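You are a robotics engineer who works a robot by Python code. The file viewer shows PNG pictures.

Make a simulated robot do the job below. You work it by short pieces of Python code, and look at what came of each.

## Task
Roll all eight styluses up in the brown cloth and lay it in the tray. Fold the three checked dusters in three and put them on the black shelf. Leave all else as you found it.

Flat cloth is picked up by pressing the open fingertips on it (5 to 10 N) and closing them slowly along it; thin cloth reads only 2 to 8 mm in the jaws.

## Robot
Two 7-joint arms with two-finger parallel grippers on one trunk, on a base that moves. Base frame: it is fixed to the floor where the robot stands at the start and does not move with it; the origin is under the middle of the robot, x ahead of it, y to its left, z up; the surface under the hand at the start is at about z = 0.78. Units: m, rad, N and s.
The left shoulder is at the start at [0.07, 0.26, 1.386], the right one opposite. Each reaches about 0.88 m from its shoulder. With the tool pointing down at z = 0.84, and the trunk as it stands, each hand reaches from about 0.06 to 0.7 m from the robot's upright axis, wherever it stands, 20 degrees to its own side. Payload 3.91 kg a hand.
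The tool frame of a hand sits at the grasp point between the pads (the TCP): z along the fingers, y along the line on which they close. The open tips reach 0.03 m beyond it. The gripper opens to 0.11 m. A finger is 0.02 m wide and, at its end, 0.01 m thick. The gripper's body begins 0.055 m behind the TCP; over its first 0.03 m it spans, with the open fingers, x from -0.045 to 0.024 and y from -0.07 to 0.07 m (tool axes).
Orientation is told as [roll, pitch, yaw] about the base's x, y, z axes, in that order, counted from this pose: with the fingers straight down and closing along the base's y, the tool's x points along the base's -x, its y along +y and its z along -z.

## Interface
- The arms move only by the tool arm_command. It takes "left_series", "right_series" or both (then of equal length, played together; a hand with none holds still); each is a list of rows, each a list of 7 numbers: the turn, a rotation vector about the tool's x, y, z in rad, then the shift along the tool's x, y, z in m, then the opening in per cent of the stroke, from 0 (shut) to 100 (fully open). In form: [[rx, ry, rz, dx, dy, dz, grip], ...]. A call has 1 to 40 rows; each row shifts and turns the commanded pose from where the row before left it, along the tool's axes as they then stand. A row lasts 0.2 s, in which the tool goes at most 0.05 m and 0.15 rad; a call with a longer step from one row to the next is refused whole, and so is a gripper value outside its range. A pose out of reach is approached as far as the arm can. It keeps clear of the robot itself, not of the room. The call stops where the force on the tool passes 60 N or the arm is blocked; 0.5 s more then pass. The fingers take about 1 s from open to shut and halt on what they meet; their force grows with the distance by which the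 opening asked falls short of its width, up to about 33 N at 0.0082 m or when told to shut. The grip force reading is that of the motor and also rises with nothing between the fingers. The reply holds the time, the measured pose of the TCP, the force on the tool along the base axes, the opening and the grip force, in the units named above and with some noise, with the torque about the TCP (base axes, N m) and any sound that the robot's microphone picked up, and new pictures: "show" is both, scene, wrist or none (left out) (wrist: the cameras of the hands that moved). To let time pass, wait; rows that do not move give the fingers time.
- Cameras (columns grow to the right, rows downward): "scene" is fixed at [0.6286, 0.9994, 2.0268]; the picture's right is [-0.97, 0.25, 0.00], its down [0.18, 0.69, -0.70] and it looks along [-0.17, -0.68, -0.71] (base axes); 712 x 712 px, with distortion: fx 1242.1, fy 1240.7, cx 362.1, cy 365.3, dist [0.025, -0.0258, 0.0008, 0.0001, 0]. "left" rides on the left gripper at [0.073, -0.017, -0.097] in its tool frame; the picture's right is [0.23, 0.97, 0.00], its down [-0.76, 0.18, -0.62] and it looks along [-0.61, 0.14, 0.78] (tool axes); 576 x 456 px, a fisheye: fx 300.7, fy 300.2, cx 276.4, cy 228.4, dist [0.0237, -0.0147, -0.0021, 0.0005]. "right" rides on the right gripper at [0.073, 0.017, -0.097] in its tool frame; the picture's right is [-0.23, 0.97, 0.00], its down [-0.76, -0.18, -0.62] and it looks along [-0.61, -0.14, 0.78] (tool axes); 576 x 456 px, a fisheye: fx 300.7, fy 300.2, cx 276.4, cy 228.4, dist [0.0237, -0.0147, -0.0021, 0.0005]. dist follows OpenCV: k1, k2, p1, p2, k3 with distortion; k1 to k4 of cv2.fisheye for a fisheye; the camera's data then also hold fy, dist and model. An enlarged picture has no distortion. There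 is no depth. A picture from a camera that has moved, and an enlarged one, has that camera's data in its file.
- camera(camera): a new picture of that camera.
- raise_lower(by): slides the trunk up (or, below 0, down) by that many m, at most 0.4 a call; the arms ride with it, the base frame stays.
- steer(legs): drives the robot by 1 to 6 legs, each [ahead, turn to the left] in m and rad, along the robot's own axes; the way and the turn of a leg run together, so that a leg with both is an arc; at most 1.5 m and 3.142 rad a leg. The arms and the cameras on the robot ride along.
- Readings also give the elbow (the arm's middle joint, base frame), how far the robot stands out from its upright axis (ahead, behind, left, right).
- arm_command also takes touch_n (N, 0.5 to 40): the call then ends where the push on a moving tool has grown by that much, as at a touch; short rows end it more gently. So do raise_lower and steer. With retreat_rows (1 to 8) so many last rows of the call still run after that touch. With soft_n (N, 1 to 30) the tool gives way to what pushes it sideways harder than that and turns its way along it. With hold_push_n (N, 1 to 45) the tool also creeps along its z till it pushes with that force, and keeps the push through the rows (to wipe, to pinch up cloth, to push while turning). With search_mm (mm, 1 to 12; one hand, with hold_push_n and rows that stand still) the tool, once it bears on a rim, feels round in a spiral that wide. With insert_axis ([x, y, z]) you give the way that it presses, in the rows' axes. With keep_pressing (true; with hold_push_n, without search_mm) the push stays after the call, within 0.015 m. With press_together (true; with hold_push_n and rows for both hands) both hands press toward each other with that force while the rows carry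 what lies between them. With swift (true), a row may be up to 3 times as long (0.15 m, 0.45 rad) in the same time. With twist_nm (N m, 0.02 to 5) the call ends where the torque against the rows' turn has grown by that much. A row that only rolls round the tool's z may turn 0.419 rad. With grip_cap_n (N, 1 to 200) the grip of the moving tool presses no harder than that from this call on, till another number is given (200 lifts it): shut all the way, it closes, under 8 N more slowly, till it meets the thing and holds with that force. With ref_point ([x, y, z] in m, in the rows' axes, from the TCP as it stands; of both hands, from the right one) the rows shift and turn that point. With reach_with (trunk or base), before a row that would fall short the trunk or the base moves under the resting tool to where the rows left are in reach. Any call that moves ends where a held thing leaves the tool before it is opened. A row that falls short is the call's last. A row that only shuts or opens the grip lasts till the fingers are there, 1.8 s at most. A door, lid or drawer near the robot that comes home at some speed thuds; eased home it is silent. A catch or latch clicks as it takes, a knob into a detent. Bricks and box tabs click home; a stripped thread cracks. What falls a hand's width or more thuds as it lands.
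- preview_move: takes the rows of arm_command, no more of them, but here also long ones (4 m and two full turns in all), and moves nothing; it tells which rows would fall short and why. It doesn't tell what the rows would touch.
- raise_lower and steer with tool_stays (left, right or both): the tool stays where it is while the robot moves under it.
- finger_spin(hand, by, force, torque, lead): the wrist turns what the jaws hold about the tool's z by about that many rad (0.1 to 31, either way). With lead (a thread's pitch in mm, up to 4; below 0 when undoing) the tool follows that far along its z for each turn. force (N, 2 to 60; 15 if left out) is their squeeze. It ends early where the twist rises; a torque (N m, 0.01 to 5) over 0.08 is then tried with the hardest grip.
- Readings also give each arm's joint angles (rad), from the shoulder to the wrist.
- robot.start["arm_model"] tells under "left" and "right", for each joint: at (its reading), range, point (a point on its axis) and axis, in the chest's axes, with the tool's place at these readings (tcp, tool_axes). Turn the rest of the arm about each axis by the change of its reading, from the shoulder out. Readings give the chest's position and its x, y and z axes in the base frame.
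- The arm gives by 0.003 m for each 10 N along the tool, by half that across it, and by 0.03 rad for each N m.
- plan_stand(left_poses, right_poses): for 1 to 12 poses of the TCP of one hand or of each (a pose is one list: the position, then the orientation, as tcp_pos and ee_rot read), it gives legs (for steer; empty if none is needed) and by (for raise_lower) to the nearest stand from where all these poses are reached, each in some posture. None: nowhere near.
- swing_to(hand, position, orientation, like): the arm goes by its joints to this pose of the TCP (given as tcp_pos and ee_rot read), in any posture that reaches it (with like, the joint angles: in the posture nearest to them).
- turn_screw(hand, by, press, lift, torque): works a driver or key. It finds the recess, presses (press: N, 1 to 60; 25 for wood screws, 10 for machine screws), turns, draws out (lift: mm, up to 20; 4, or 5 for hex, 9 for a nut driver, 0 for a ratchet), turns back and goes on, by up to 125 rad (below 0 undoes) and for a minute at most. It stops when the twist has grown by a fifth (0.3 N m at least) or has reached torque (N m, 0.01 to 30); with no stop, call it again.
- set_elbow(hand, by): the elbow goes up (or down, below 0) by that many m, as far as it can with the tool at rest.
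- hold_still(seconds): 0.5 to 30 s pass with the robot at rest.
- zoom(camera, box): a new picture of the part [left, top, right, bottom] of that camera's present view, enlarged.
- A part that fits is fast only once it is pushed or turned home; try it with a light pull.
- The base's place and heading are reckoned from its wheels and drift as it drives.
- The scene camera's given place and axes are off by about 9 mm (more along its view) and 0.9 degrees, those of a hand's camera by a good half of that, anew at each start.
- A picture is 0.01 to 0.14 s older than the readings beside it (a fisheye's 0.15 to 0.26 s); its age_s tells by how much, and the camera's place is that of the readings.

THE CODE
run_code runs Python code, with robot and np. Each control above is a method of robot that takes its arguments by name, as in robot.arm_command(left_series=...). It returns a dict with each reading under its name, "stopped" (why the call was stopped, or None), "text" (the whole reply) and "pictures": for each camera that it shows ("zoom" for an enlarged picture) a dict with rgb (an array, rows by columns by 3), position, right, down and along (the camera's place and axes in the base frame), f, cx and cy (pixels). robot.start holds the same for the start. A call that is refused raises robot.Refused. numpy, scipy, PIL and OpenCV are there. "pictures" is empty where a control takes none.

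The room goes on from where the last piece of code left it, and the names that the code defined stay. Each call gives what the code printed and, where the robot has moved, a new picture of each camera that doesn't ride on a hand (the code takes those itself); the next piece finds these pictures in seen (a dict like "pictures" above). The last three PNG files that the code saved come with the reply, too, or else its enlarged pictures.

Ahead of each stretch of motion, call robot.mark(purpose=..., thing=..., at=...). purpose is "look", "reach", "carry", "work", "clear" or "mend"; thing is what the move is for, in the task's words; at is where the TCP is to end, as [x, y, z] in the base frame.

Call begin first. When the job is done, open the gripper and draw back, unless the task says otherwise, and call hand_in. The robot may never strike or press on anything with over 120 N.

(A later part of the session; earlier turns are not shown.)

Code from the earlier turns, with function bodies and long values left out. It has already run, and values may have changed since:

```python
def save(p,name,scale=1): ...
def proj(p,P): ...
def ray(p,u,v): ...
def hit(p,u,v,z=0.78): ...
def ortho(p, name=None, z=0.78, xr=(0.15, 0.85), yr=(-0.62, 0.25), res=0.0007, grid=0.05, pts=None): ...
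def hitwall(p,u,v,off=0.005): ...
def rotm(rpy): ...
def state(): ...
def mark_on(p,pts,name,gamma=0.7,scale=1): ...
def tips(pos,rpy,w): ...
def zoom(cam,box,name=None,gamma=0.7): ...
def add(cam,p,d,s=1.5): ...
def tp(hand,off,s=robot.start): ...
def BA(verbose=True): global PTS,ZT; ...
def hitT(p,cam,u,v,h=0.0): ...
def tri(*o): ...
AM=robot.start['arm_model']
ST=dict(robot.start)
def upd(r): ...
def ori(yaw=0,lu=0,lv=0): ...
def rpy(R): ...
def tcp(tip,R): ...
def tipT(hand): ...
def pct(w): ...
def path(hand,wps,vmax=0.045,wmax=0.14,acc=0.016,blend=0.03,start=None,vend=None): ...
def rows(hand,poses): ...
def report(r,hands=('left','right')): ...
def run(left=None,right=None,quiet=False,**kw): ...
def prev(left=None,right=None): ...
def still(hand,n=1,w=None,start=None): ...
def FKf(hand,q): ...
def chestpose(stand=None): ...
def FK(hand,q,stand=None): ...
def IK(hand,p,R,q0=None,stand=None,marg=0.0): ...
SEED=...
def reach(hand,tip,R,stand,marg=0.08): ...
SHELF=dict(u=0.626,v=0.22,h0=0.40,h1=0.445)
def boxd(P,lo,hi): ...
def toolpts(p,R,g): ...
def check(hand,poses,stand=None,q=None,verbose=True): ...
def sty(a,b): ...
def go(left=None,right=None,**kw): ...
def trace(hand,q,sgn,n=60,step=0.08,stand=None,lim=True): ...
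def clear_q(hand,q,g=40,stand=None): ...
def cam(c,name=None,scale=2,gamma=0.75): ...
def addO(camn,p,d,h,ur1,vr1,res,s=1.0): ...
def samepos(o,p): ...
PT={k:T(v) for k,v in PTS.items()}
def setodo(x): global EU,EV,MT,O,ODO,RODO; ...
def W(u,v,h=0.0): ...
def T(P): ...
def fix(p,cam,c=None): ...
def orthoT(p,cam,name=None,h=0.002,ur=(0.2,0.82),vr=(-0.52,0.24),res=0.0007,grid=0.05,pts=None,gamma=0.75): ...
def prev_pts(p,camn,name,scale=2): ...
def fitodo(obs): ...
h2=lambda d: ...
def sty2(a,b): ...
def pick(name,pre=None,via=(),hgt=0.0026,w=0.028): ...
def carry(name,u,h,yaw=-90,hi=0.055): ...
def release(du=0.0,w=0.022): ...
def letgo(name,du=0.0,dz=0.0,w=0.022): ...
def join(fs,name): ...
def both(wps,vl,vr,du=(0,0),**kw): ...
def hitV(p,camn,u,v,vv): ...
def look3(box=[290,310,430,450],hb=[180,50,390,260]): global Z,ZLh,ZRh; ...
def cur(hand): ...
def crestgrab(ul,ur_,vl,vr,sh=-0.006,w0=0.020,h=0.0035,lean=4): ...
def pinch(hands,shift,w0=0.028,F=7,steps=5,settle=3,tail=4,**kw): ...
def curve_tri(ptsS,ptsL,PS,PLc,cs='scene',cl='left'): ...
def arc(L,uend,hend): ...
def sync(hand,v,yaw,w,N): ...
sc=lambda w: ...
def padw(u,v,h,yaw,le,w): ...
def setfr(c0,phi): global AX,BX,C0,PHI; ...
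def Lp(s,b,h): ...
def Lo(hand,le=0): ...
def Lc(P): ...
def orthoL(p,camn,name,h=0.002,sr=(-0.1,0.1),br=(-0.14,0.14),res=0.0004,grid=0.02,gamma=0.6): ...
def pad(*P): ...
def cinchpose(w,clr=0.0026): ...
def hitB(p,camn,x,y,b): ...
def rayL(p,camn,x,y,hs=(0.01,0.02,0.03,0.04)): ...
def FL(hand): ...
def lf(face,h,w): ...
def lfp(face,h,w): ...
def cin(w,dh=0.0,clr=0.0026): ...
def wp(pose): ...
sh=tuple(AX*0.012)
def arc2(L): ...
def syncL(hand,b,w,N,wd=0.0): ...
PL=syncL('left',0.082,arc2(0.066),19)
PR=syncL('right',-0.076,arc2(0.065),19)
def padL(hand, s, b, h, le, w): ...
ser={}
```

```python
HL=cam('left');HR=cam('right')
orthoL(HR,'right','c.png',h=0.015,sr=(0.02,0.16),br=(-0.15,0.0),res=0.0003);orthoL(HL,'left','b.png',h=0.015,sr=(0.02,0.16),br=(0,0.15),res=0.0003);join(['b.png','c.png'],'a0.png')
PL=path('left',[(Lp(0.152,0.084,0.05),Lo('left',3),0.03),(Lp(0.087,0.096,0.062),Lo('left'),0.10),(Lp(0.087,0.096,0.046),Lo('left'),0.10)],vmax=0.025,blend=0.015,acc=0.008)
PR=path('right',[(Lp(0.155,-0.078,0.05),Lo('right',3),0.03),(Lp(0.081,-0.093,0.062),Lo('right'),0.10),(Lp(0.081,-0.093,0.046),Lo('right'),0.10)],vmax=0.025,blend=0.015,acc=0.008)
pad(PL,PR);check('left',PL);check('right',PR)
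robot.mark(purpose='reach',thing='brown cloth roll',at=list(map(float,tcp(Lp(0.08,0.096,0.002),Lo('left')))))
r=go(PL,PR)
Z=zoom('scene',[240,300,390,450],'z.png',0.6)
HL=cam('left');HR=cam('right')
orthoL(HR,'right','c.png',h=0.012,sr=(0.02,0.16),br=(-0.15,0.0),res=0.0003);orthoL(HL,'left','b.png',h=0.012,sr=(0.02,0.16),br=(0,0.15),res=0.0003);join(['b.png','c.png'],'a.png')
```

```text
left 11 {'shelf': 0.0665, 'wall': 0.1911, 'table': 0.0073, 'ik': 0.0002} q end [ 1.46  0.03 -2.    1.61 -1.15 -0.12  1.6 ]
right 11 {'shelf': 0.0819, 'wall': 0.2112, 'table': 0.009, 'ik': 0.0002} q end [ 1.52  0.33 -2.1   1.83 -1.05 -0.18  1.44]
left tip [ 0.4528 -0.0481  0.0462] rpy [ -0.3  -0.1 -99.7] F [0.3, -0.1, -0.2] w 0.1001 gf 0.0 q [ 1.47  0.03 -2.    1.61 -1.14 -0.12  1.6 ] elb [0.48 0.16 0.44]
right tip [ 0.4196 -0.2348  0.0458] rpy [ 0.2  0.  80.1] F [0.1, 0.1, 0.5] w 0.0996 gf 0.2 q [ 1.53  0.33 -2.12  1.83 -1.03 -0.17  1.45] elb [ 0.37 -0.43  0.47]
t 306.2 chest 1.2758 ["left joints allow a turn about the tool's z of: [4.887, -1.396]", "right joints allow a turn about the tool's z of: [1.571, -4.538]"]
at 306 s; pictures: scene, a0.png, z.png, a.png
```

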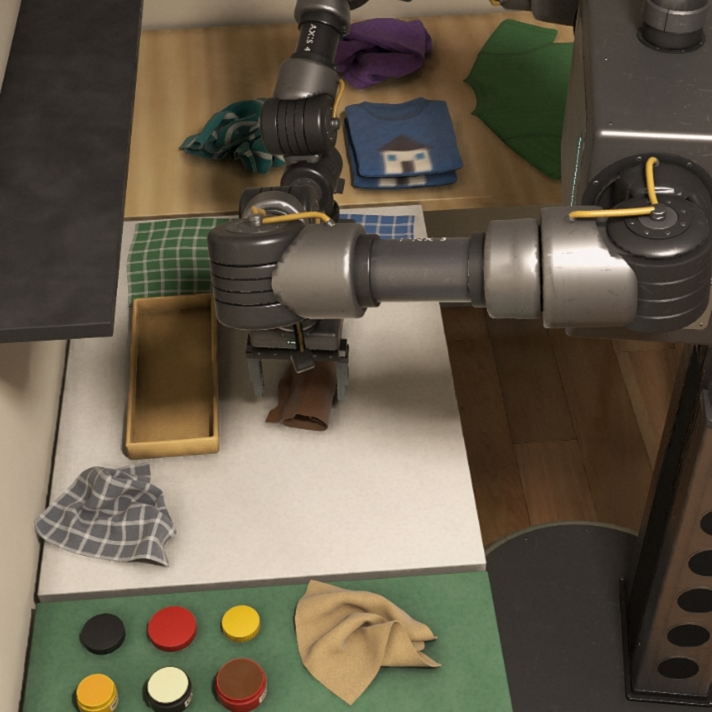

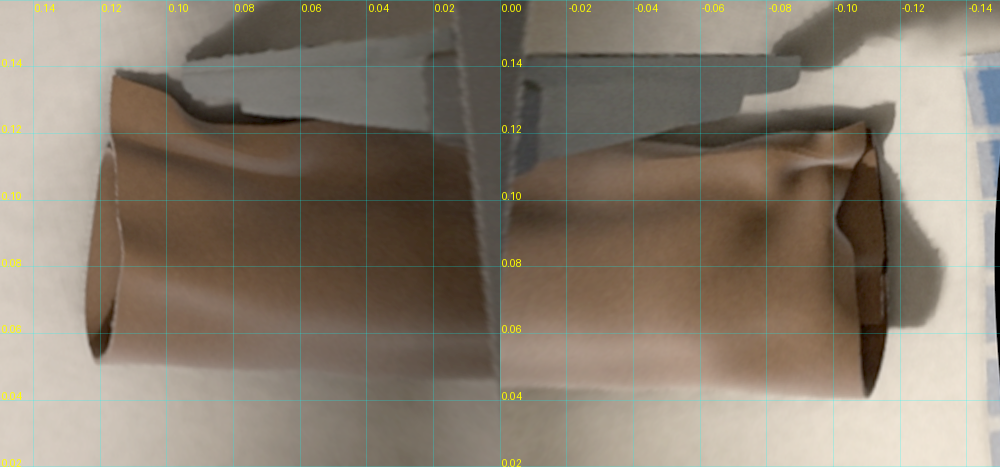

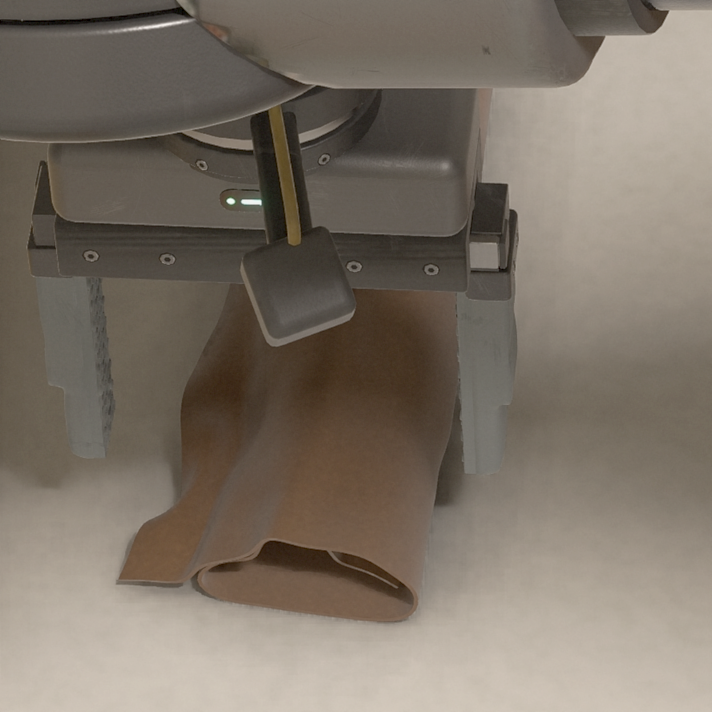

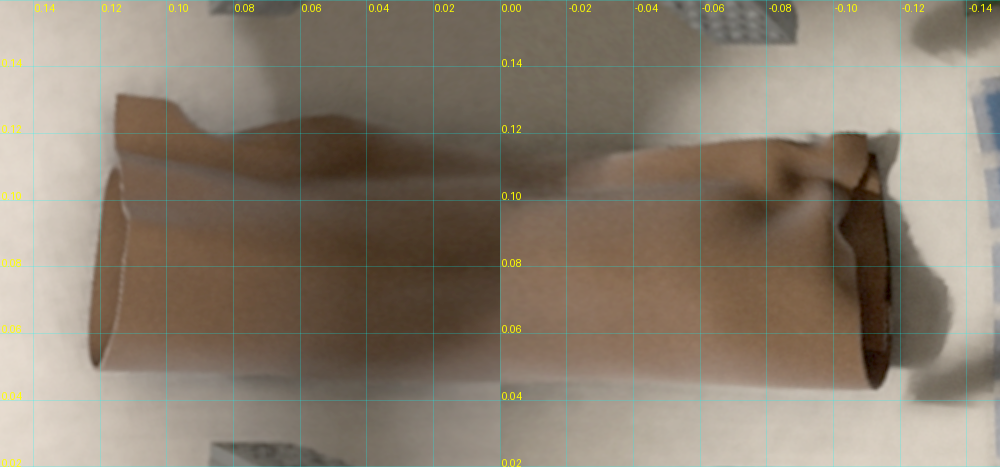

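```python
ser={}
for hand,b,c0,c1 in (('left',0.095,0.087,0.078),('right',-0.092,0.081,0.076)):
    R=Lo(hand)
    P=path(hand,[(Lp(c0,b,0.0016),R,0.096)],vmax=0.018,acc=0.008)
    for k,w in enumerate((0.086,0.075,0.064,0.053,0.042,0.031,0.020,0.010,0.0)):
        P.append((tcp(Lp(np.interp(k,[0,2.5],[c0-0.002,c1]),b,0.0016),R),R,pct(w)))
    P+=[P[-1]]*2;ser[hand]=P
r=go(ser['left'],ser['right'],grip_cap_n=22)
Z=zoom('scene',[240,300,390,450],'z.png',0.6)
ZLh=zoom('left',[130,20,430,320],'z2.png',0.6);ZRh=zoom('right',[130,20,430,320],'z3.png',0.6);join(['z2.png','z3.png'],'z4.png')
```

```text
left tip [ 0.4446 -0.0476  0.0014] rpy [  0.3   0.1 -99.8] F [0.5, 1.7, 1.5] w 0.007 gf 20.9 q [ 1.38  0.01 -2.04  1.54 -1.09 -0.18  1.56] elb [0.47 0.16 0.41]
right tip [ 0.4142 -0.2326  0.002 ] rpy [-0.1  0.  80.6] F [-0.5, -1.7, 0.7] w 0.007 gf 25.2 q [ 1.44  0.31 -2.14  1.75 -0.98 -0.24  1.38] elb [ 0.37 -0.42  0.43]
t 312.5 chest 1.2759 ["left joints allow a turn about the tool's z of: [4.712, -1.571]", "right joints allow a turn about the tool's z of: [1.745, -4.538]"]
at 313 s; pictures: scene, z.png, z4.png
```

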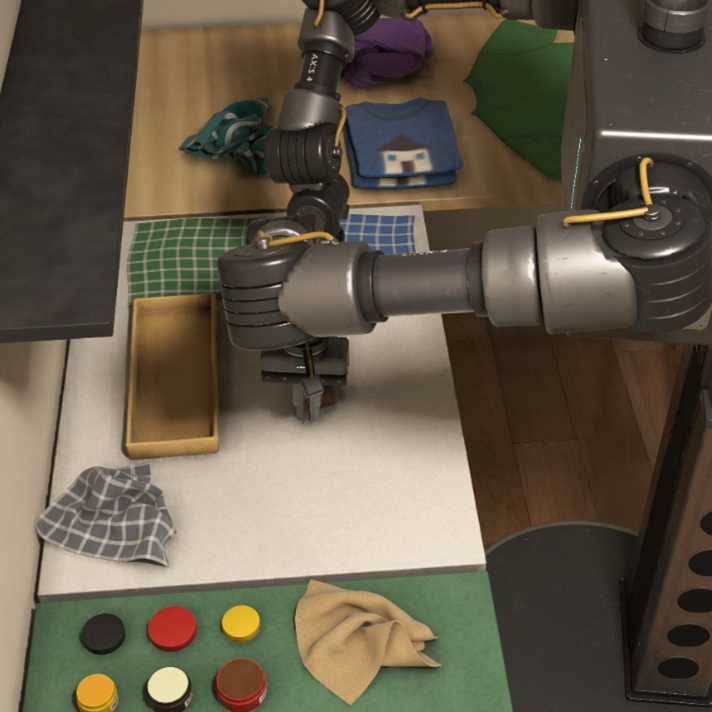

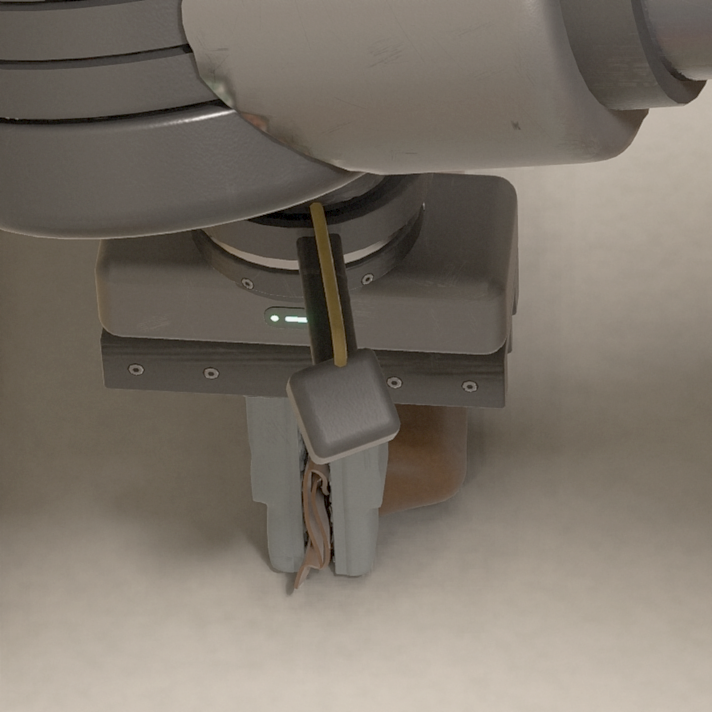

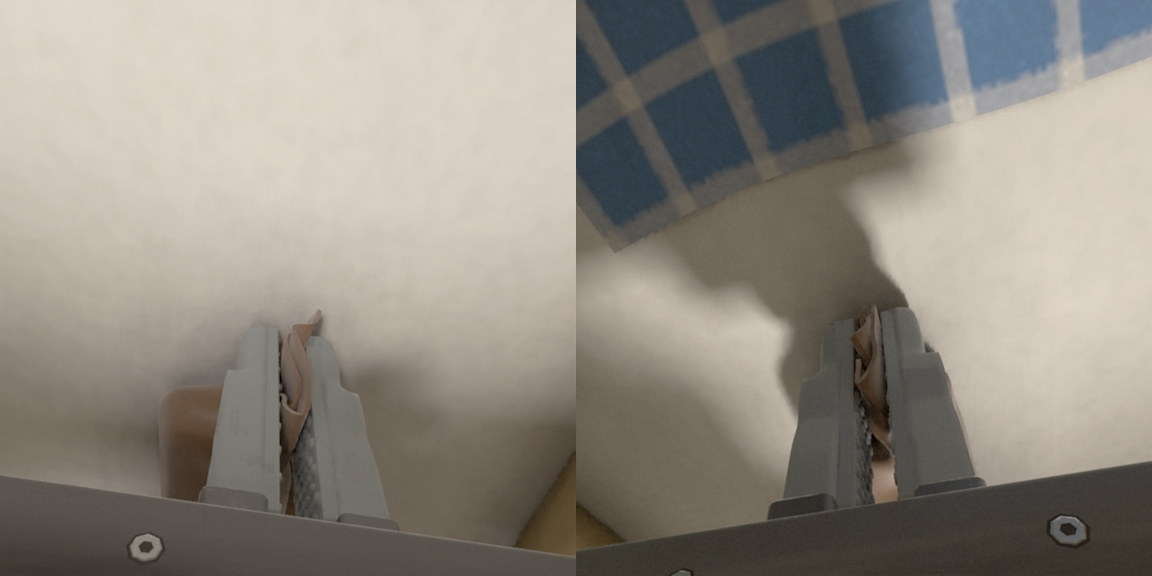

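```python
PL=path('left',[(Lp(0.078,0.096,0.024),Lo('left'),0.0)],vmax=0.006,acc=0.003)
PR=path('right',[(Lp(0.076,-0.093,0.024),Lo('right'),0.0)],vmax=0.006,acc=0.003)
pad(PL,PR);pad(PL,PR)
robot.mark(purpose='carry',thing='brown cloth roll',at=list(map(float,tcp((0.626,-0.04,0.008),ori(-90,-10)))))
r=go(PL,PR)
Z=zoom('scene',[240,300,390,450],'z.png',0.6)
ZLh=zoom('left',[130,20,430,320],'z2.png',0.6);ZRh=zoom('right',[130,20,430,320],'z3.png',0.6);join(['z2.png','z3.png'],'z4.png')
```

```text
left tip [ 0.4448 -0.0463  0.024 ] rpy [ -0.2   0.2 -99.8] F [0.2, 0.3, -1.0] w 0.0057 gf 20.0 q [ 1.42  0.02 -2.01  1.59 -1.13 -0.16  1.59] elb [0.48 0.16 0.42]
right tip [ 0.4145 -0.2332  0.0237] rpy [-0.1  0.1 80.1] F [-0.2, -0.6, -0.3] w 0.0068 gf 24.7 q [ 1.49  0.32 -2.14  1.81 -1.   -0.21  1.43] elb [ 0.37 -0.42  0.45]
t 314.5 chest 1.2755 ["left joints allow a turn about the tool's z of: [4.887, -1.571]", "right joints allow a turn about the tool's z of: [1.571, -4.538]"]
at 315 s; pictures: scene, z.png, z4.png
```

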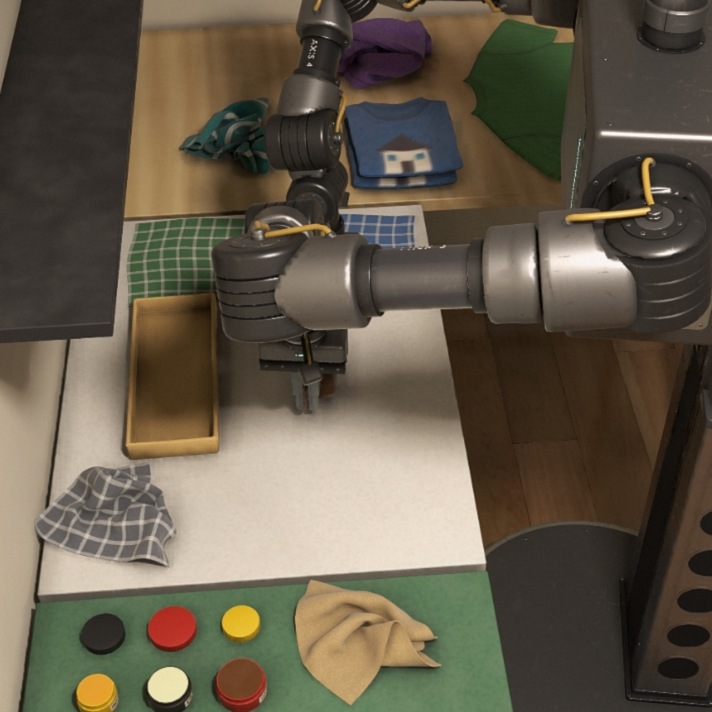

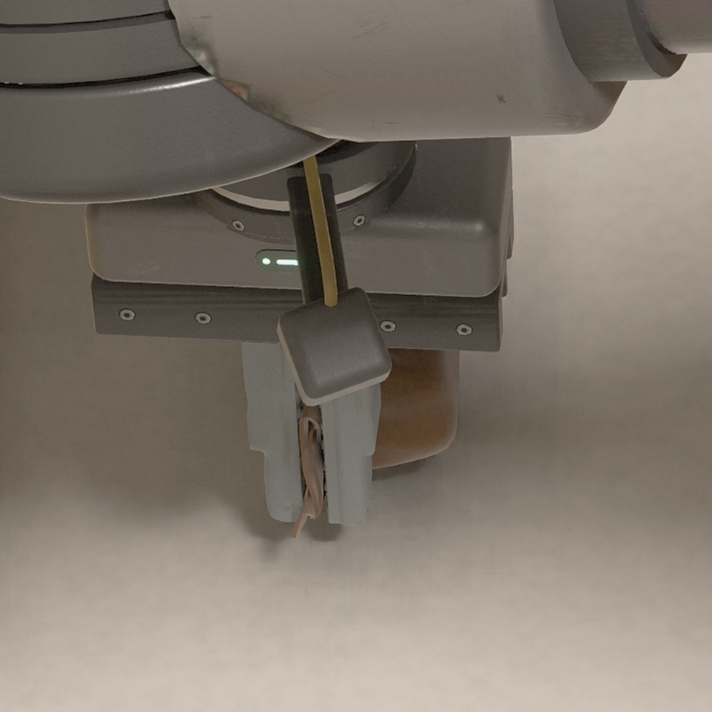

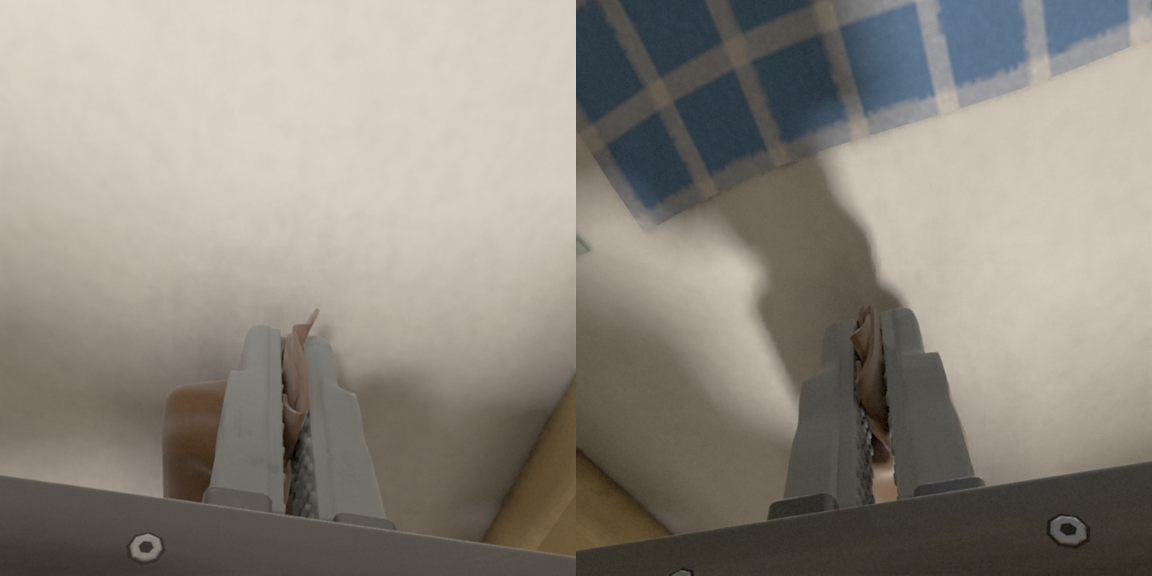

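```python
def two(cu,cv,h,phi,le,wl=0.0,wr=0.0,half=0.0945,ds=0.001):
    a=np.array([np.cos(np.radians(phi)),np.sin(np.radians(phi))]);b=np.array([-a[1],a[0]]);c=np.array([cu,cv])
    l=c+b*half+a*ds;r_=c-b*half-a*ds
    return ((l[0],l[1],h),ori(-90+phi,le*a[0],le*a[1]),wl),((r_[0],r_[1],h),ori(90+phi,le*a[0],le*a[1]),wr)
def twopath(keys,N,smooth=0.15):
    K=np.array(keys,float);d=np.r_[0,np.cumsum(np.maximum(np.linalg.norm(np.diff(K[:,:3],axis=0),axis=1),1e-4))];d/=d[-1]
    g=np.linspace(0,1,401);D=np.array([np.interp(g,d,K[:,j]) for j in range(K.shape[1])]).T
    n=max(1,int(smooth*200));Dp=np.vstack([2*D[0]-D[n:0:-1],D,2*D[-1]-D[-2:-n-2:-1]]);ker=np.hanning(2*n+1);ker/=ker.sum()
    D=np.array([np.convolve(Dp[:,j],ker,'valid') for j in range(K.shape[1])]).T
    t=np.arange(1,N+1)/N;s=0.5*(0.5-0.5*np.cos(np.pi*t))+0.5*(t*t*(3-2*t))
    return [np.array([np.interp(x,g,D[:,j]) for j in range(K.shape[1])]) for x in s]
def poses(seq,f):
    PL,PR=[],[]
    for k in seq:
        l,r_=f(*k);PL.append((tcp(l[0],l[1]),l[1],pct(l[2])));PR.append((tcp(r_[0],r_[1]),r_[1],pct(r_[2])))
    return PL,PR
c=(np.array(Lp(0.078,0.096,0))+np.array(Lp(0.076,-0.093,0)))/2
seq=twopath([(c[0],c[1],0.024,-8.5,0),(c[0]+0.025,c[1],0.054,-7,-1),(0.615,-0.134,0.055,1.2,-10),(0.628,-0.134,0.040,1.4,-10)],17,0.12)
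PL,PR=poses(seq,two);pad(PL,PR);check('left',PL);check('right',PR)
print(np.round(np.array(seq)[:,[0,2]],3).T)
r=go(PL,PR)
Z=zoom('scene',[90,280,280,470],'z.png',0.6)
ZLh=zoom('left',[110,0,450,340],'z2.png',0.6);ZRh=zoom('right',[110,0,450,340],'z3.png',0.6);join(['z2.png','z3.png'],'z4.png')
```

```text
left 18 {'shelf': 0.0287, 'wall': 0.1173, 'table': 0.0256, 'ik': 0.0002} q end [ 1.46 -0.02 -2.07  1.04 -1.04 -0.02  1.32]
right 18 {'shelf': 0.0349, 'wall': 0.1147, 'table': 0.0256, 'ik': 0.0002} q end [ 1.49  0.05 -2.2   0.99 -0.86  0.13  0.87]
[[0.431 0.434 0.44  0.448 0.46  0.477 0.496 0.515 0.535 0.554 0.573 0.59  0.605 0.616 0.623 0.627 0.628]
 [0.026 0.03  0.037 0.047 0.054 0.054 0.054 0.054 0.055 0.055 0.055 0.055 0.055 0.052 0.046 0.042 0.04 ]]
left tip [ 0.6266 -0.039   0.0402] rpy [ 10.3   0.  -89.7] F [0.3, 1.1, -0.9] w 0.0055 gf 19.8 q [ 1.46 -0.02 -2.08  1.05 -1.03 -0.03  1.34] elb [0.48 0.15 0.44]
right tip [ 0.6292 -0.228   0.0392] rpy [-9.8 -0.2 90.3] F [-0.3, -1.0, -0.3] w 0.0068 gf 24.7 q [ 1.49  0.06 -2.19  0.98 -0.87  0.13  0.86] elb [ 0.4  -0.33  0.45]
t 318.3 chest 1.2753 ["left joints allow a turn about the tool's z of: [4.538, -4.887]", "right joints allow a turn about the tool's z of: [5.585, -4.014]"]
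at 318 s; pictures: scene, z.png, z4.png
```

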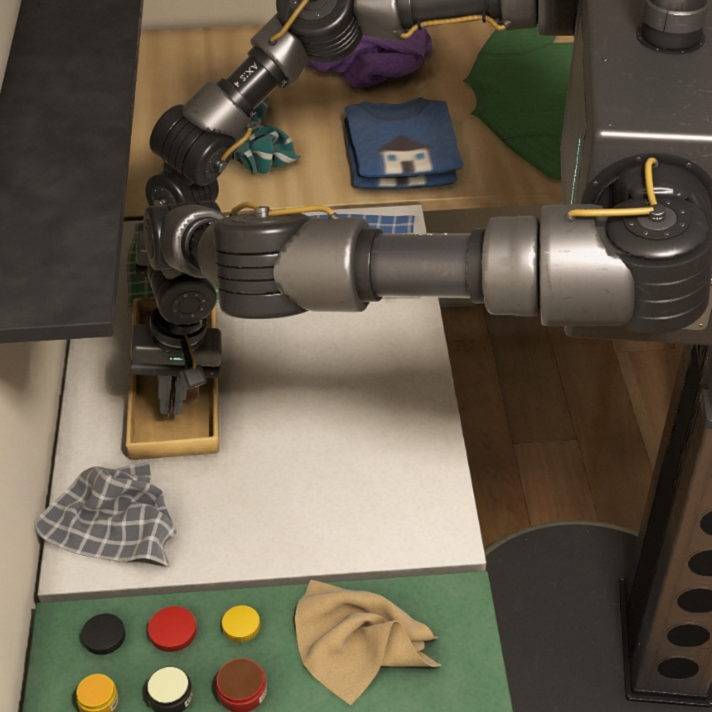

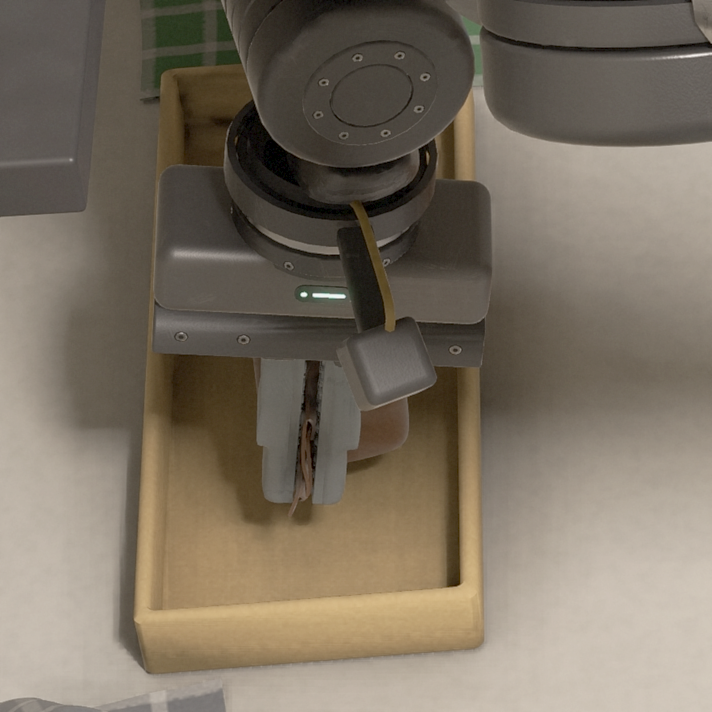

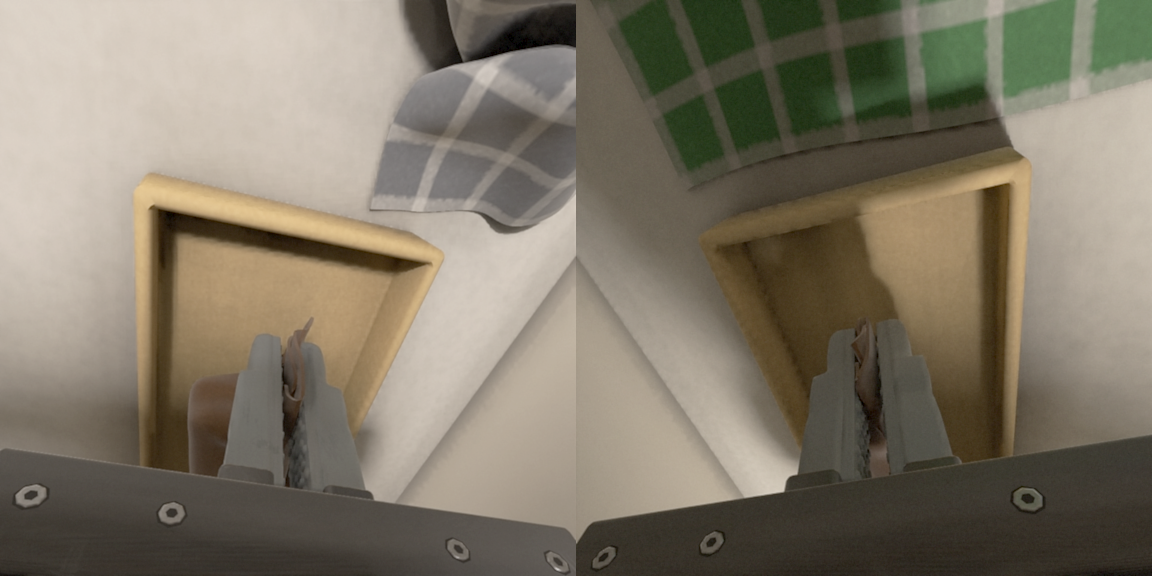

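```python
seq=[(0.628,-0.134,h,1.4,-10) for h in (0.036,0.031,0.026,0.021,0.017,0.014,0.012,0.010,0.0085,0.007,0.0055,0.004,0.003)]
PL,PR=poses(seq,two)
r=go(PL,PR,touch_n=2.0)
Z=zoom('scene',[110,340,240,470],'z.png',0.6)
```

```text
STOPPED: stopped in row 11 (left hand): the force on the tool changed by as much as was asked; the commanded pose now lies on the row's line, as far along as the tool got
left tip [ 0.6262 -0.0396  0.0099] rpy [  9.7  -0.3 -89.8] F [0.3, 0.5, -0.4] w 0.0055 gf 20.0 q [ 1.4  -0.04 -2.1   0.96 -0.99 -0.02  1.28] elb [0.47 0.14 0.42]
right tip [ 0.6291 -0.2289  0.0092] rpy [-9.8 -0.2 90.3] F [0.1, -0.6, 0.2] w 0.0068 gf 24.3 q [ 1.42  0.03 -2.2   0.89 -0.84  0.13  0.82] elb [ 0.39 -0.32  0.42]
t 321.0 chest 1.2753 ["left joints allow a turn about the tool's z of: [4.538, -4.712]", "right joints allow a turn about the tool's z of: [5.236, -4.014]", "stopped in row 11 (left hand): the force on the tool changed by as much as was asked; the commanded pose now lies on the row's line, as far along as the tool got"]
at 321 s; pictures: scene, z.png
```

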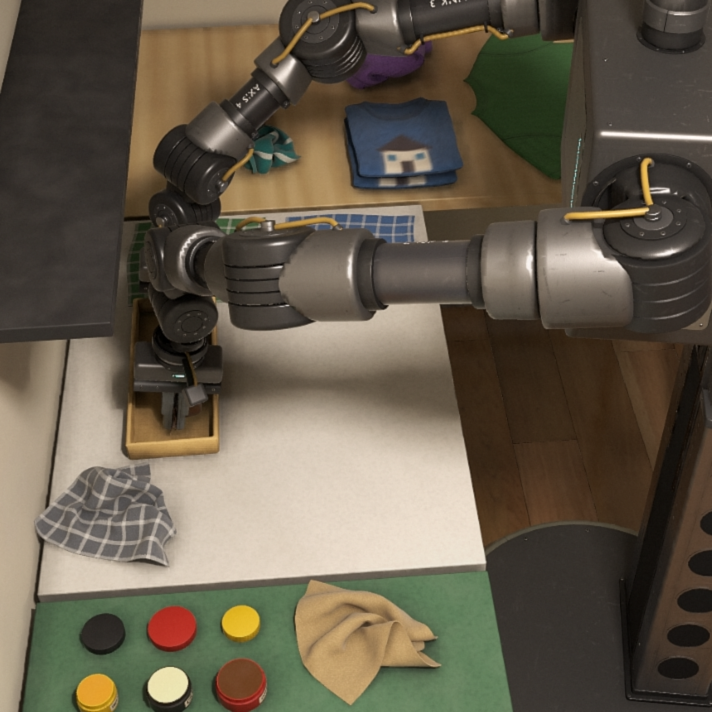

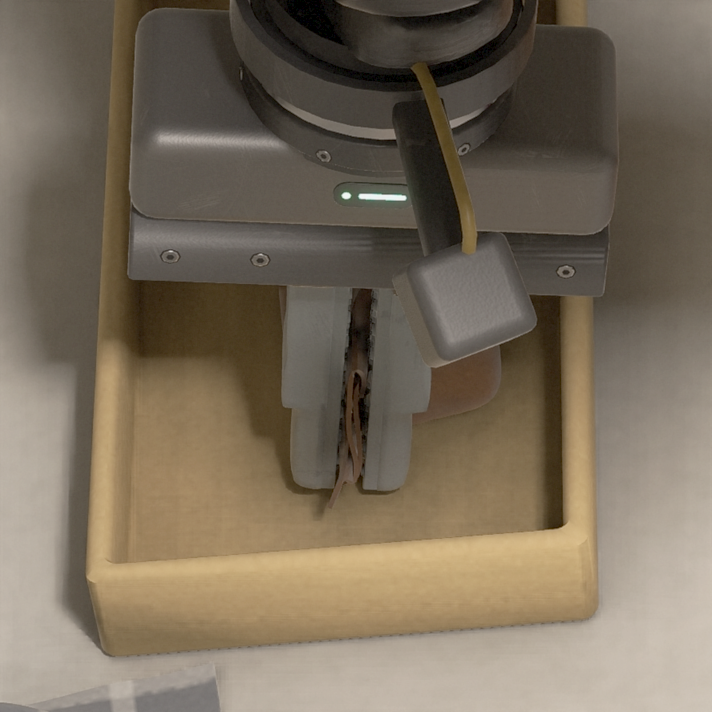

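```python
robot.mark(purpose='clear',thing='brown cloth roll',at=list(map(float,tcp((0.627,-0.04,0.016),ori(-90,-10)))))
seq=[(0.6275,-0.134,0.0098+w/2*0.174,1.4,-10,w,w) for w in (0.012,0.02,0.03,0.04,0.05,0.06,0.068)]
PL,PR=poses(seq,two);pad(PL,PR);pad(PL,PR)
r=go(PL,PR,grip_cap_n=200)
Z=zoom('scene',[110,340,240,470],'z.png',0.6)
ZLh=zoom('left',[130,20,430,320],'z2.png',0.6);ZRh=zoom('right',[130,20,430,320],'z3.png',0.6);join(['z2.png','z3.png'],'z4.png')
```

```text
left tip [ 0.6267 -0.04    0.0155] rpy [ 10.2   0.2 -89.8] F [0.3, -0.2, 0.0] w 0.0684 gf 0.1 q [ 1.41 -0.04 -2.09  0.97 -1.   -0.03  1.29] elb [0.47 0.14 0.42]
right tip [ 0.629  -0.2281  0.0161] rpy [-10.2   0.3  89.8] F [0.0, 0.2, 0.1] w 0.0679 gf 0.0 q [ 1.44  0.04 -2.2   0.92 -0.86  0.11  0.84] elb [ 0.39 -0.32  0.43]
t 333.5 chest 1.2753 ["left joints allow a turn about the tool's z of: [4.538, -4.712]", "right joints allow a turn about the tool's z of: [5.411, -4.014]"]
at 334 s; pictures: scene, z.png, z4.png
```

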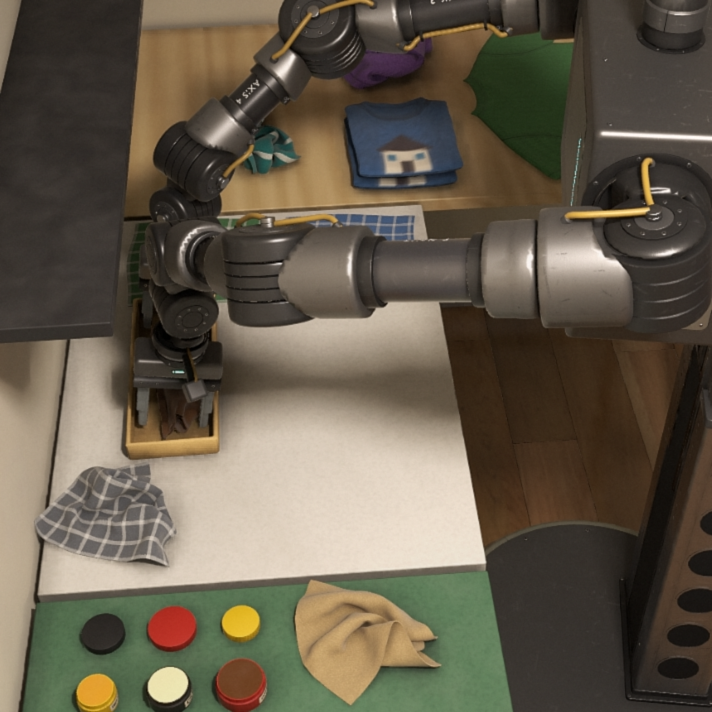

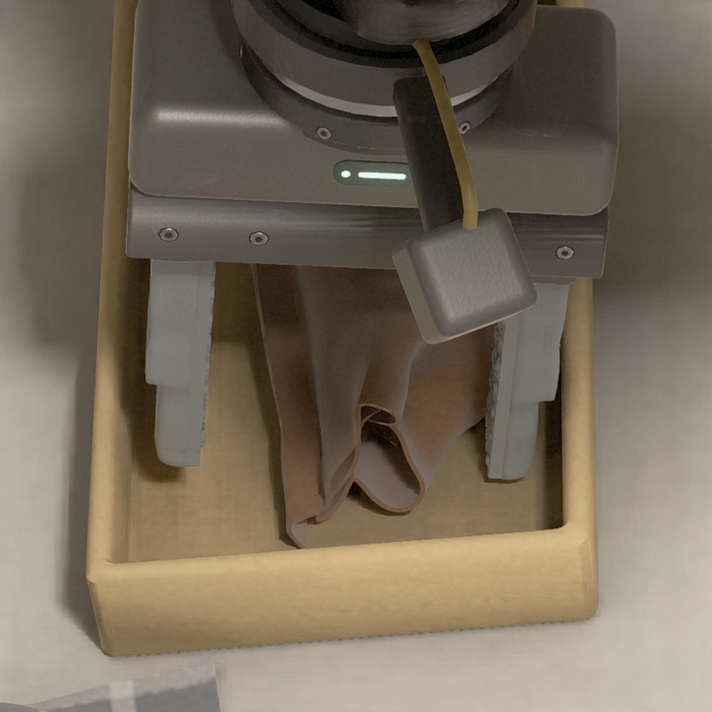

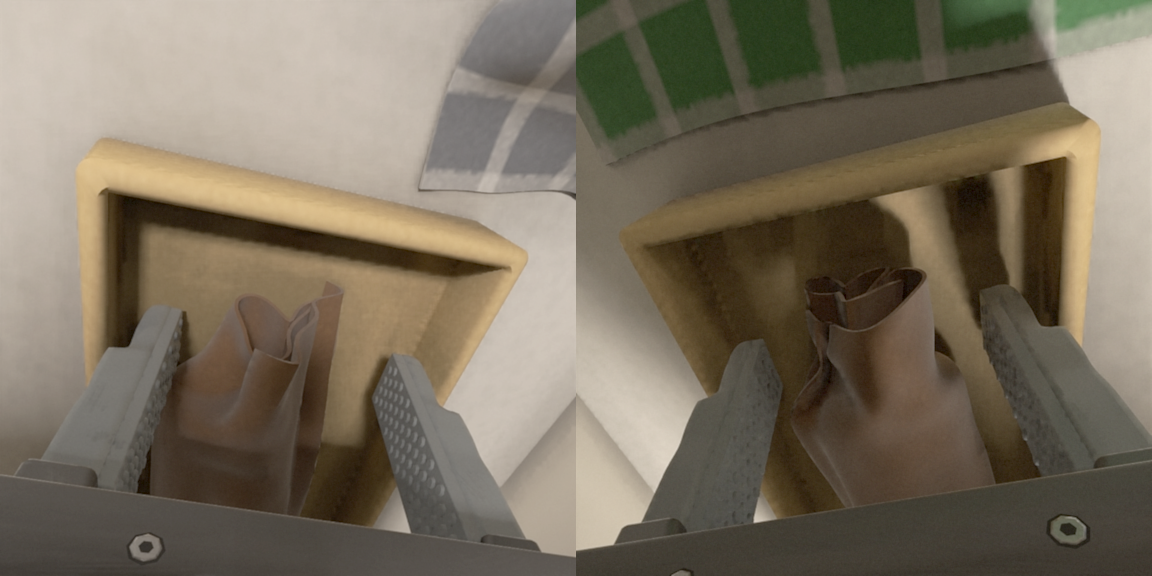

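```python
print(SEED, SHELF, AM['left']['range'],AM['right']['range'])
print(T(ST['chest position']),ST['robot x, y, heading'] if 'robot x, y, heading' in ST else [k for k in ST if 'robot' in k])
def rq(hand,tip,R,stand,marg=0.06):
    q,e=IK(hand,tcp(tip,R),R,np.array(ST[hand+'_joint angles']),stand,marg);return e,q
for du in (0,0.08):
  for hd in (-10.8,0,10,-25,-35):
    for cz in (1.28,1.42):
        row=[]
        for vc in (0.09,-0.12,-0.33):
            best=None
            for le in (0,-10,-20,-30,-40):
                st=(du,0,hd,cz)
                e=max(rq('left',(0.68,vc+0.078,0.44),ori(-90,le),st)[0],rq('right',(0.68,vc-0.078,0.44),ori(90,le),st)[0])
                if e<0.001: best=le;break
            row.append(best)
        print(du,hd,cz,row)
```

```text
{'left': [[1.1, 0.6, -1.9, 1.6, -0.8, -0.4, 0], [0.4, 0, -0.8, 1.3, -0.5, -1.4, 0]], 'right': [[1.1, 0.6, -1.9, 1.6, -0.8, -0.4, 1.5], [0.4, 0, -0.8, 1.3, -0.5, -1.4, 0]]} {'u': 0.627, 'v': 0.22, 'h0': 0.412, 'h1': 0.44} [[-1.15192, 2.96706], [-0.40143, 2.56563], [-2.56563, 2.56563], [0.03491, 2.51327], [-1.46608, 1.46608], [-2.00713, 2.00713], [-3.00197, 3.00197]] [[-1.15192, 2.96706], [-0.40143, 2.56563], [-2.56563, 2.56563], [0.03491, 2.51327], [-1.46608, 1.46608], [-2.00713, 2.00713], [-3.00197, 3.00197]]
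[ 0.0012 -0.0012  0.4953] [-0.0006, -0.0001, -0.364]
0 -10.8 1.28 [-40, -20, None]
0 -10.8 1.42 [-30, -10, None]
0 0 1.28 [-20, -30, None]
0 0 1.42 [-10, -20, None]
0 10 1.28 [-20, None, None]
0 10 1.42 [-10, None, None]
0 -25 1.28 [None, -30, -30]
0 -25 1.42 [None, -30, -20]
0 -35 1.28 [None, None, -40]
0 -35 1.42 [None, -40, -30]
0.08 -10.8 1.28 [-20, 0, None]
0.08 -10.8 1.42 [-20, 0, None]
0.08 0 1.28 [0, -10, None]
0.08 0 1.42 [0, -10, None]
0.08 10 1.28 [0, -40, None]
0.08 10 1.42 [0, -30, None]
0.08 -25 1.28 [None, -20, -20]
0.08 -25 1.42 [None, -10, -10]
0.08 -35 1.28 [None, -30, -20]
0.08 -35 1.42 [None, -30, -20]
at 334 s; pictures: none, as the robot has not moved
```

```python
def okboth(st,uc,vc,h,le,phi=0,half=0.078):
    l,r_=two(uc,vc,h,phi,le,half=half,ds=0)
    return max(rq('left',l[0],l[1],st)[0],rq('right',r_[0],r_[1],st)[0])<0.001
for st0 in ((0,0),(0.057,-0.018),(0.09,-0.03)):
  for hd in (-25,-32,-40):
    for vc in (-0.377,-0.31,-0.25):
        s=''.join('#' if okboth((*st0,hd,1.275),u,vc,0.003,0,-4) else '.' for u in np.arange(0.26,0.72,0.03))
        print(st0,hd,vc,s)
    print('   shelf',[[le for le in (0,-10,-20,-30) if okboth((*st0,hd,1.40),0.675,vc,0.44,le)][:1] for vc in (-0.40,-0.33,-0.25)])
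```

```text
(0, 0) -25 -0.377 ................
(0, 0) -25 -0.31 ##########......
(0, 0) -25 -0.25 ###########.....
   shelf [[-30], [-20], [-20]]
(0, 0) -32 -0.377 #########.......
(0, 0) -32 -0.31 #########.......
(0, 0) -32 -0.25 ##########......
   shelf [[-30], [-30], [-30]]
(0, 0) -40 -0.377 #######.........
(0, 0) -40 -0.31 ########........
(0, 0) -40 -0.25 ########........
   shelf [[], [], []]
(0.057, -0.018) -25 -0.377 ....######......
(0.057, -0.018) -25 -0.31 .###########....
(0.057, -0.018) -25 -0.25 #############...
   shelf [[], [-10], [-10]]
(0.057, -0.018) -32 -0.377 .##########.....
(0.057, -0.018) -32 -0.31 ###########.....
(0.057, -0.018) -32 -0.25 ###########.....
   shelf [[-20], [-20], [-20]]
(0.057, -0.018) -40 -0.377 #########.......
(0.057, -0.018) -40 -0.31 ##########......
(0.057, -0.018) -40 -0.25 #########.......
   shelf [[-30], [-30], [-30]]
(0.09, -0.03) -25 -0.377 ....#######.....
(0.09, -0.03) -25 -0.31 ..############..
(0.09, -0.03) -25 -0.25 .#############..
   shelf [[-20], [-10], [0]]
(0.09, -0.03) -32 -0.377 ..##########....
(0.09, -0.03) -32 -0.31 ############....
(0.09, -0.03) -32 -0.25 ############....
   shelf [[-10], [-10], [-10]]
(0.09, -0.03) -40 -0.377 ###########.....
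(0.09, -0.03) -40 -0.31 ###########.....
(0.09, -0.03) -40 -0.25 ##########......
   shelf [[-20], [-20], [-20]]
at 334 s; pictures: none, as the robot has not moved
```

```python
for d in (0.06,0.09,0.12):
  for hd in (-30,-33,-36,-39):
    m=np.radians((hd-10.8)/2);st0=(d*np.cos(m),d*np.sin(m))
    s=[''.join('#' if okboth((*st0,hd,1.275),u,-0.372-(u-0.27)*0.07,h,le,-4) else '.' for u in np.arange(0.27,0.53,0.025)) for h,le in ((0.003,0),(0.06,0),(0.003,-10))]
    sh=[[le for le in (0,-10,-20,-30) if okboth((*st0,hd,1.41),0.675,vc,0.44,le)][:1] for vc in (-0.37,-0.16,-0.12)]
    print(d,hd,np.round(st0,3),s,sh)
S=cam('scene','s.png',scale=1)
```

```text
0.06 -30 [ 0.056 -0.021] ['.##########', '..#########', '....#######'] [[-20], [-20], [-30]]
0.06 -33 [ 0.056 -0.022] ['###########', '.##########', '...########'] [[-20], [-30], [-30]]
0.06 -36 [ 0.055 -0.024] ['###########', '###########', '..#########'] [[-20], [-30], []]
0.06 -39 [ 0.054 -0.025] ['###########', '###########', '.##########'] [[-30], [], []]
0.09 -30 [ 0.084 -0.031] ['..#########', '...########', '.....######'] [[-10], [-20], [-20]]
0.09 -33 [ 0.084 -0.034] ['.##########', '.##########', '....#######'] [[-10], [-20], [-30]]
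0.09 -36 [ 0.083 -0.036] ['###########', '###########', '...########'] [[-20], [-30], [-30]]
0.09 -39 [ 0.082 -0.038] ['###########', '###########', '..#########'] [[-20], [-30], []]
0.12 -30 [ 0.112 -0.042] ['...########', '...########', '.....######'] [[-10], [-10], [-20]]
0.12 -33 [ 0.111 -0.045] ['..#########', '..#########', '....#######'] [[-10], [-20], [-20]]
0.12 -36 [ 0.11  -0.048] ['.##########', '.##########', '....#######'] [[-10], [-20], []]
0.12 -39 [ 0.109 -0.051] ['###########', '.##########', '...########'] [[-10], [-30], []]
at 334 s; pictures: s.png
```

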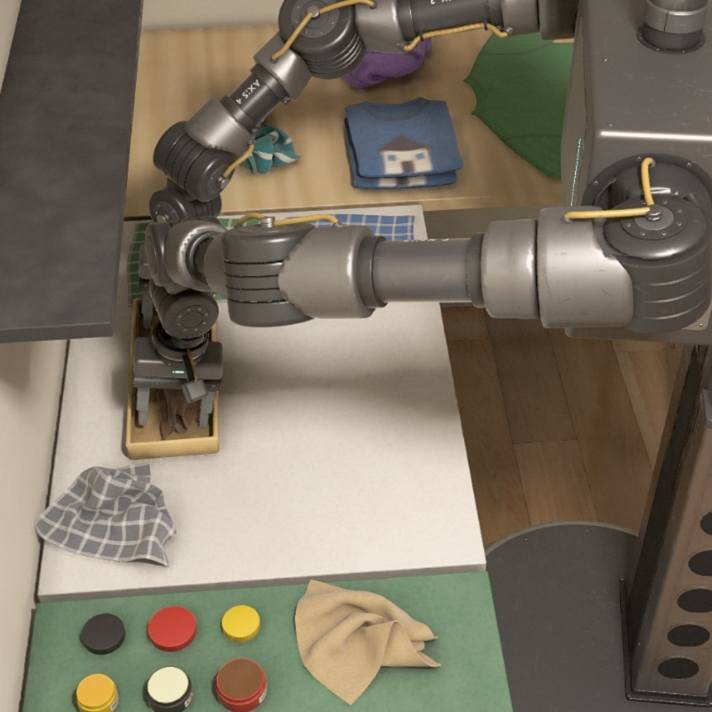

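```python
for d in (0.08,0.10):
  for hd in (-25,-28,-31):
    m=np.radians((hd-10.8)/2);st0=(d*np.cos(m),d*np.sin(m))
    for vc in (-0.34,-0.31,-0.28):
        s=[''.join('#' if okboth((*st0,hd,1.275),u,vc,h,le,0) else '.' for u in np.arange(0.30,0.57,0.025)) for h,le in ((0.003,0),(0.06,0),(0.003,-8),(0.22,0))]
        print(d,hd,vc,s)
    print('     shelf',[[le for le in (0,-5,-10,-15,-20,-25,-30) if okboth((*st0,hd,1.41),0.675,vc,0.44,le)][:1] for vc in (-0.37,-0.34,-0.16,-0.13)], 'grey',rq('left',(0.645,0.165,0.003),ori(-90,-5),(*st0,hd,1.275))[0]<0.001,'green',rq('right',(0.56,-0.385,0.003),ori(90,0),(*st0,hd,1.275))[0]<0.001)
```

```text
0.08 -25 -0.34 ['.##########', '..#########', '...########', '..#########']
0.08 -25 -0.31 ['###########', '.##########', '..#########', '.##########']
0.08 -25 -0.28 ['###########', '###########', '..#########', '.##########']
     shelf [[-5], [-5], [-5], [-10]] grey True green True
0.08 -28 -0.34 ['###########', '.##########', '..#########', '.##########']
0.08 -28 -0.31 ['###########', '###########', '..#########', '###########']
0.08 -28 -0.28 ['###########', '###########', '.##########', '.##########']
     shelf [[-10], [-10], [-10], [-15]] grey True green True
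0.08 -31 -0.34 ['###########', '###########', '..#########', '###########']
0.08 -31 -0.31 ['###########', '###########', '.##########', '###########']
0.08 -31 -0.28 ['###########', '###########', '###########', '###########']
     shelf [[-10], [-10], [-15], [-20]] grey True green True
0.1 -25 -0.34 ['..#########', '..#########', '....#######', '..#########']
0.1 -25 -0.31 ['.##########', '.##########', '...########', '..#########']
0.1 -25 -0.28 ['###########', '.##########', '..#########', '..#########']
     shelf [[-5], [0], [-5], [-5]] grey True green True
0.1 -28 -0.34 ['.##########', '.##########', '...########', '.##########']
0.1 -28 -0.31 ['###########', '###########', '..#########', '.##########']
0.1 -28 -0.28 ['###########', '###########', '..#########', '..#########']
     shelf [[-5], [-5], [-10], [-10]] grey True green True
0.1 -31 -0.34 ['###########', '###########', '..#########', '###########']
0.1 -31 -0.31 ['###########', '###########', '..#########', '.##########']
0.1 -31 -0.28 ['###########', '###########', '.##########', '.##########']
     shelf [[-10], [-5], [-15], [-15]] grey True green True
at 334 s; pictures: none, as the robot has not moved
```

```python
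print(PT)
print(tipT('left'), tipT('right'))
```

```text
{'bdFL': array([ 0.4726, -0.2856,  0.0015]), 'bdFR': array([ 0.4598, -0.4823,  0.0014]), 'bdNL': array([ 0.2649, -0.2711,  0.0014]), 'bdNR': array([ 0.2529, -0.468 ,  0.0014]), 'blkF': array([0.4752, 0.1084, 0.0062]), 'blkN': array([0.3236, 0.11  , 0.0059]), 'bluF': array([0.4837, 0.1603, 0.0058]), 'bluN': array([0.3317, 0.1601, 0.0059]), 'brFL': array([ 0.5278, -0.0104,  0.0014]), 'brFR': array([ 0.5236, -0.2495,  0.0014]), 'brNL': array([ 0.2692, -0.0042,  0.0014]), 'brNR': array([ 0.2632, -0.2431,  0.0014]), 'gdNL': array([ 0.494 , -0.288 ,  0.0012]), 'gdNR': array([ 0.4919, -0.4843,  0.0014]), 'grL': array([0.7312, 0.0146, 0.0059]), 'grR': array([ 0.7292, -0.1378,  0.0056]), 'orL': array([0.5807, 0.1888, 0.0056]), 'orR': array([0.5916, 0.0391, 0.0058]), 'purF': array([0.4739, 0.0333, 0.0057]), 'purN': array([0.3225, 0.0256, 0.0059]), 'redL': array([0.5211, 0.1762, 0.0057]), 'redR': array([0.51  , 0.0249, 0.0065]), 'tabFL': array([ 0.7794,  0.2149, -0.0001]), 'tabNL': array([ 0.2395,  0.2141, -0.0001]), 'tabNR': array([ 0.2388, -0.4964, -0.0001]), 'tealL': array([0.279 , 0.1764, 0.0059]), 'yelF': array([ 0.5383, -0.2697,  0.0057]), 'yelN': array([ 0.3866, -0.2677,  0.0059]), 'tealR': array([0.2833, 0.0255, 0.006 ])}
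[ 0.6267 -0.04    0.0155] [ 0.629  -0.2281  0.0161]
at 334 s; pictures: none, as the robot has not moved
```

```python
ps=cam('scene','s.png',scale=1)
pl=cam('left','l.png'); pr=cam('right','r.png')
```

```text
at 334 s; pictures: s.png, l.png, r.png
```

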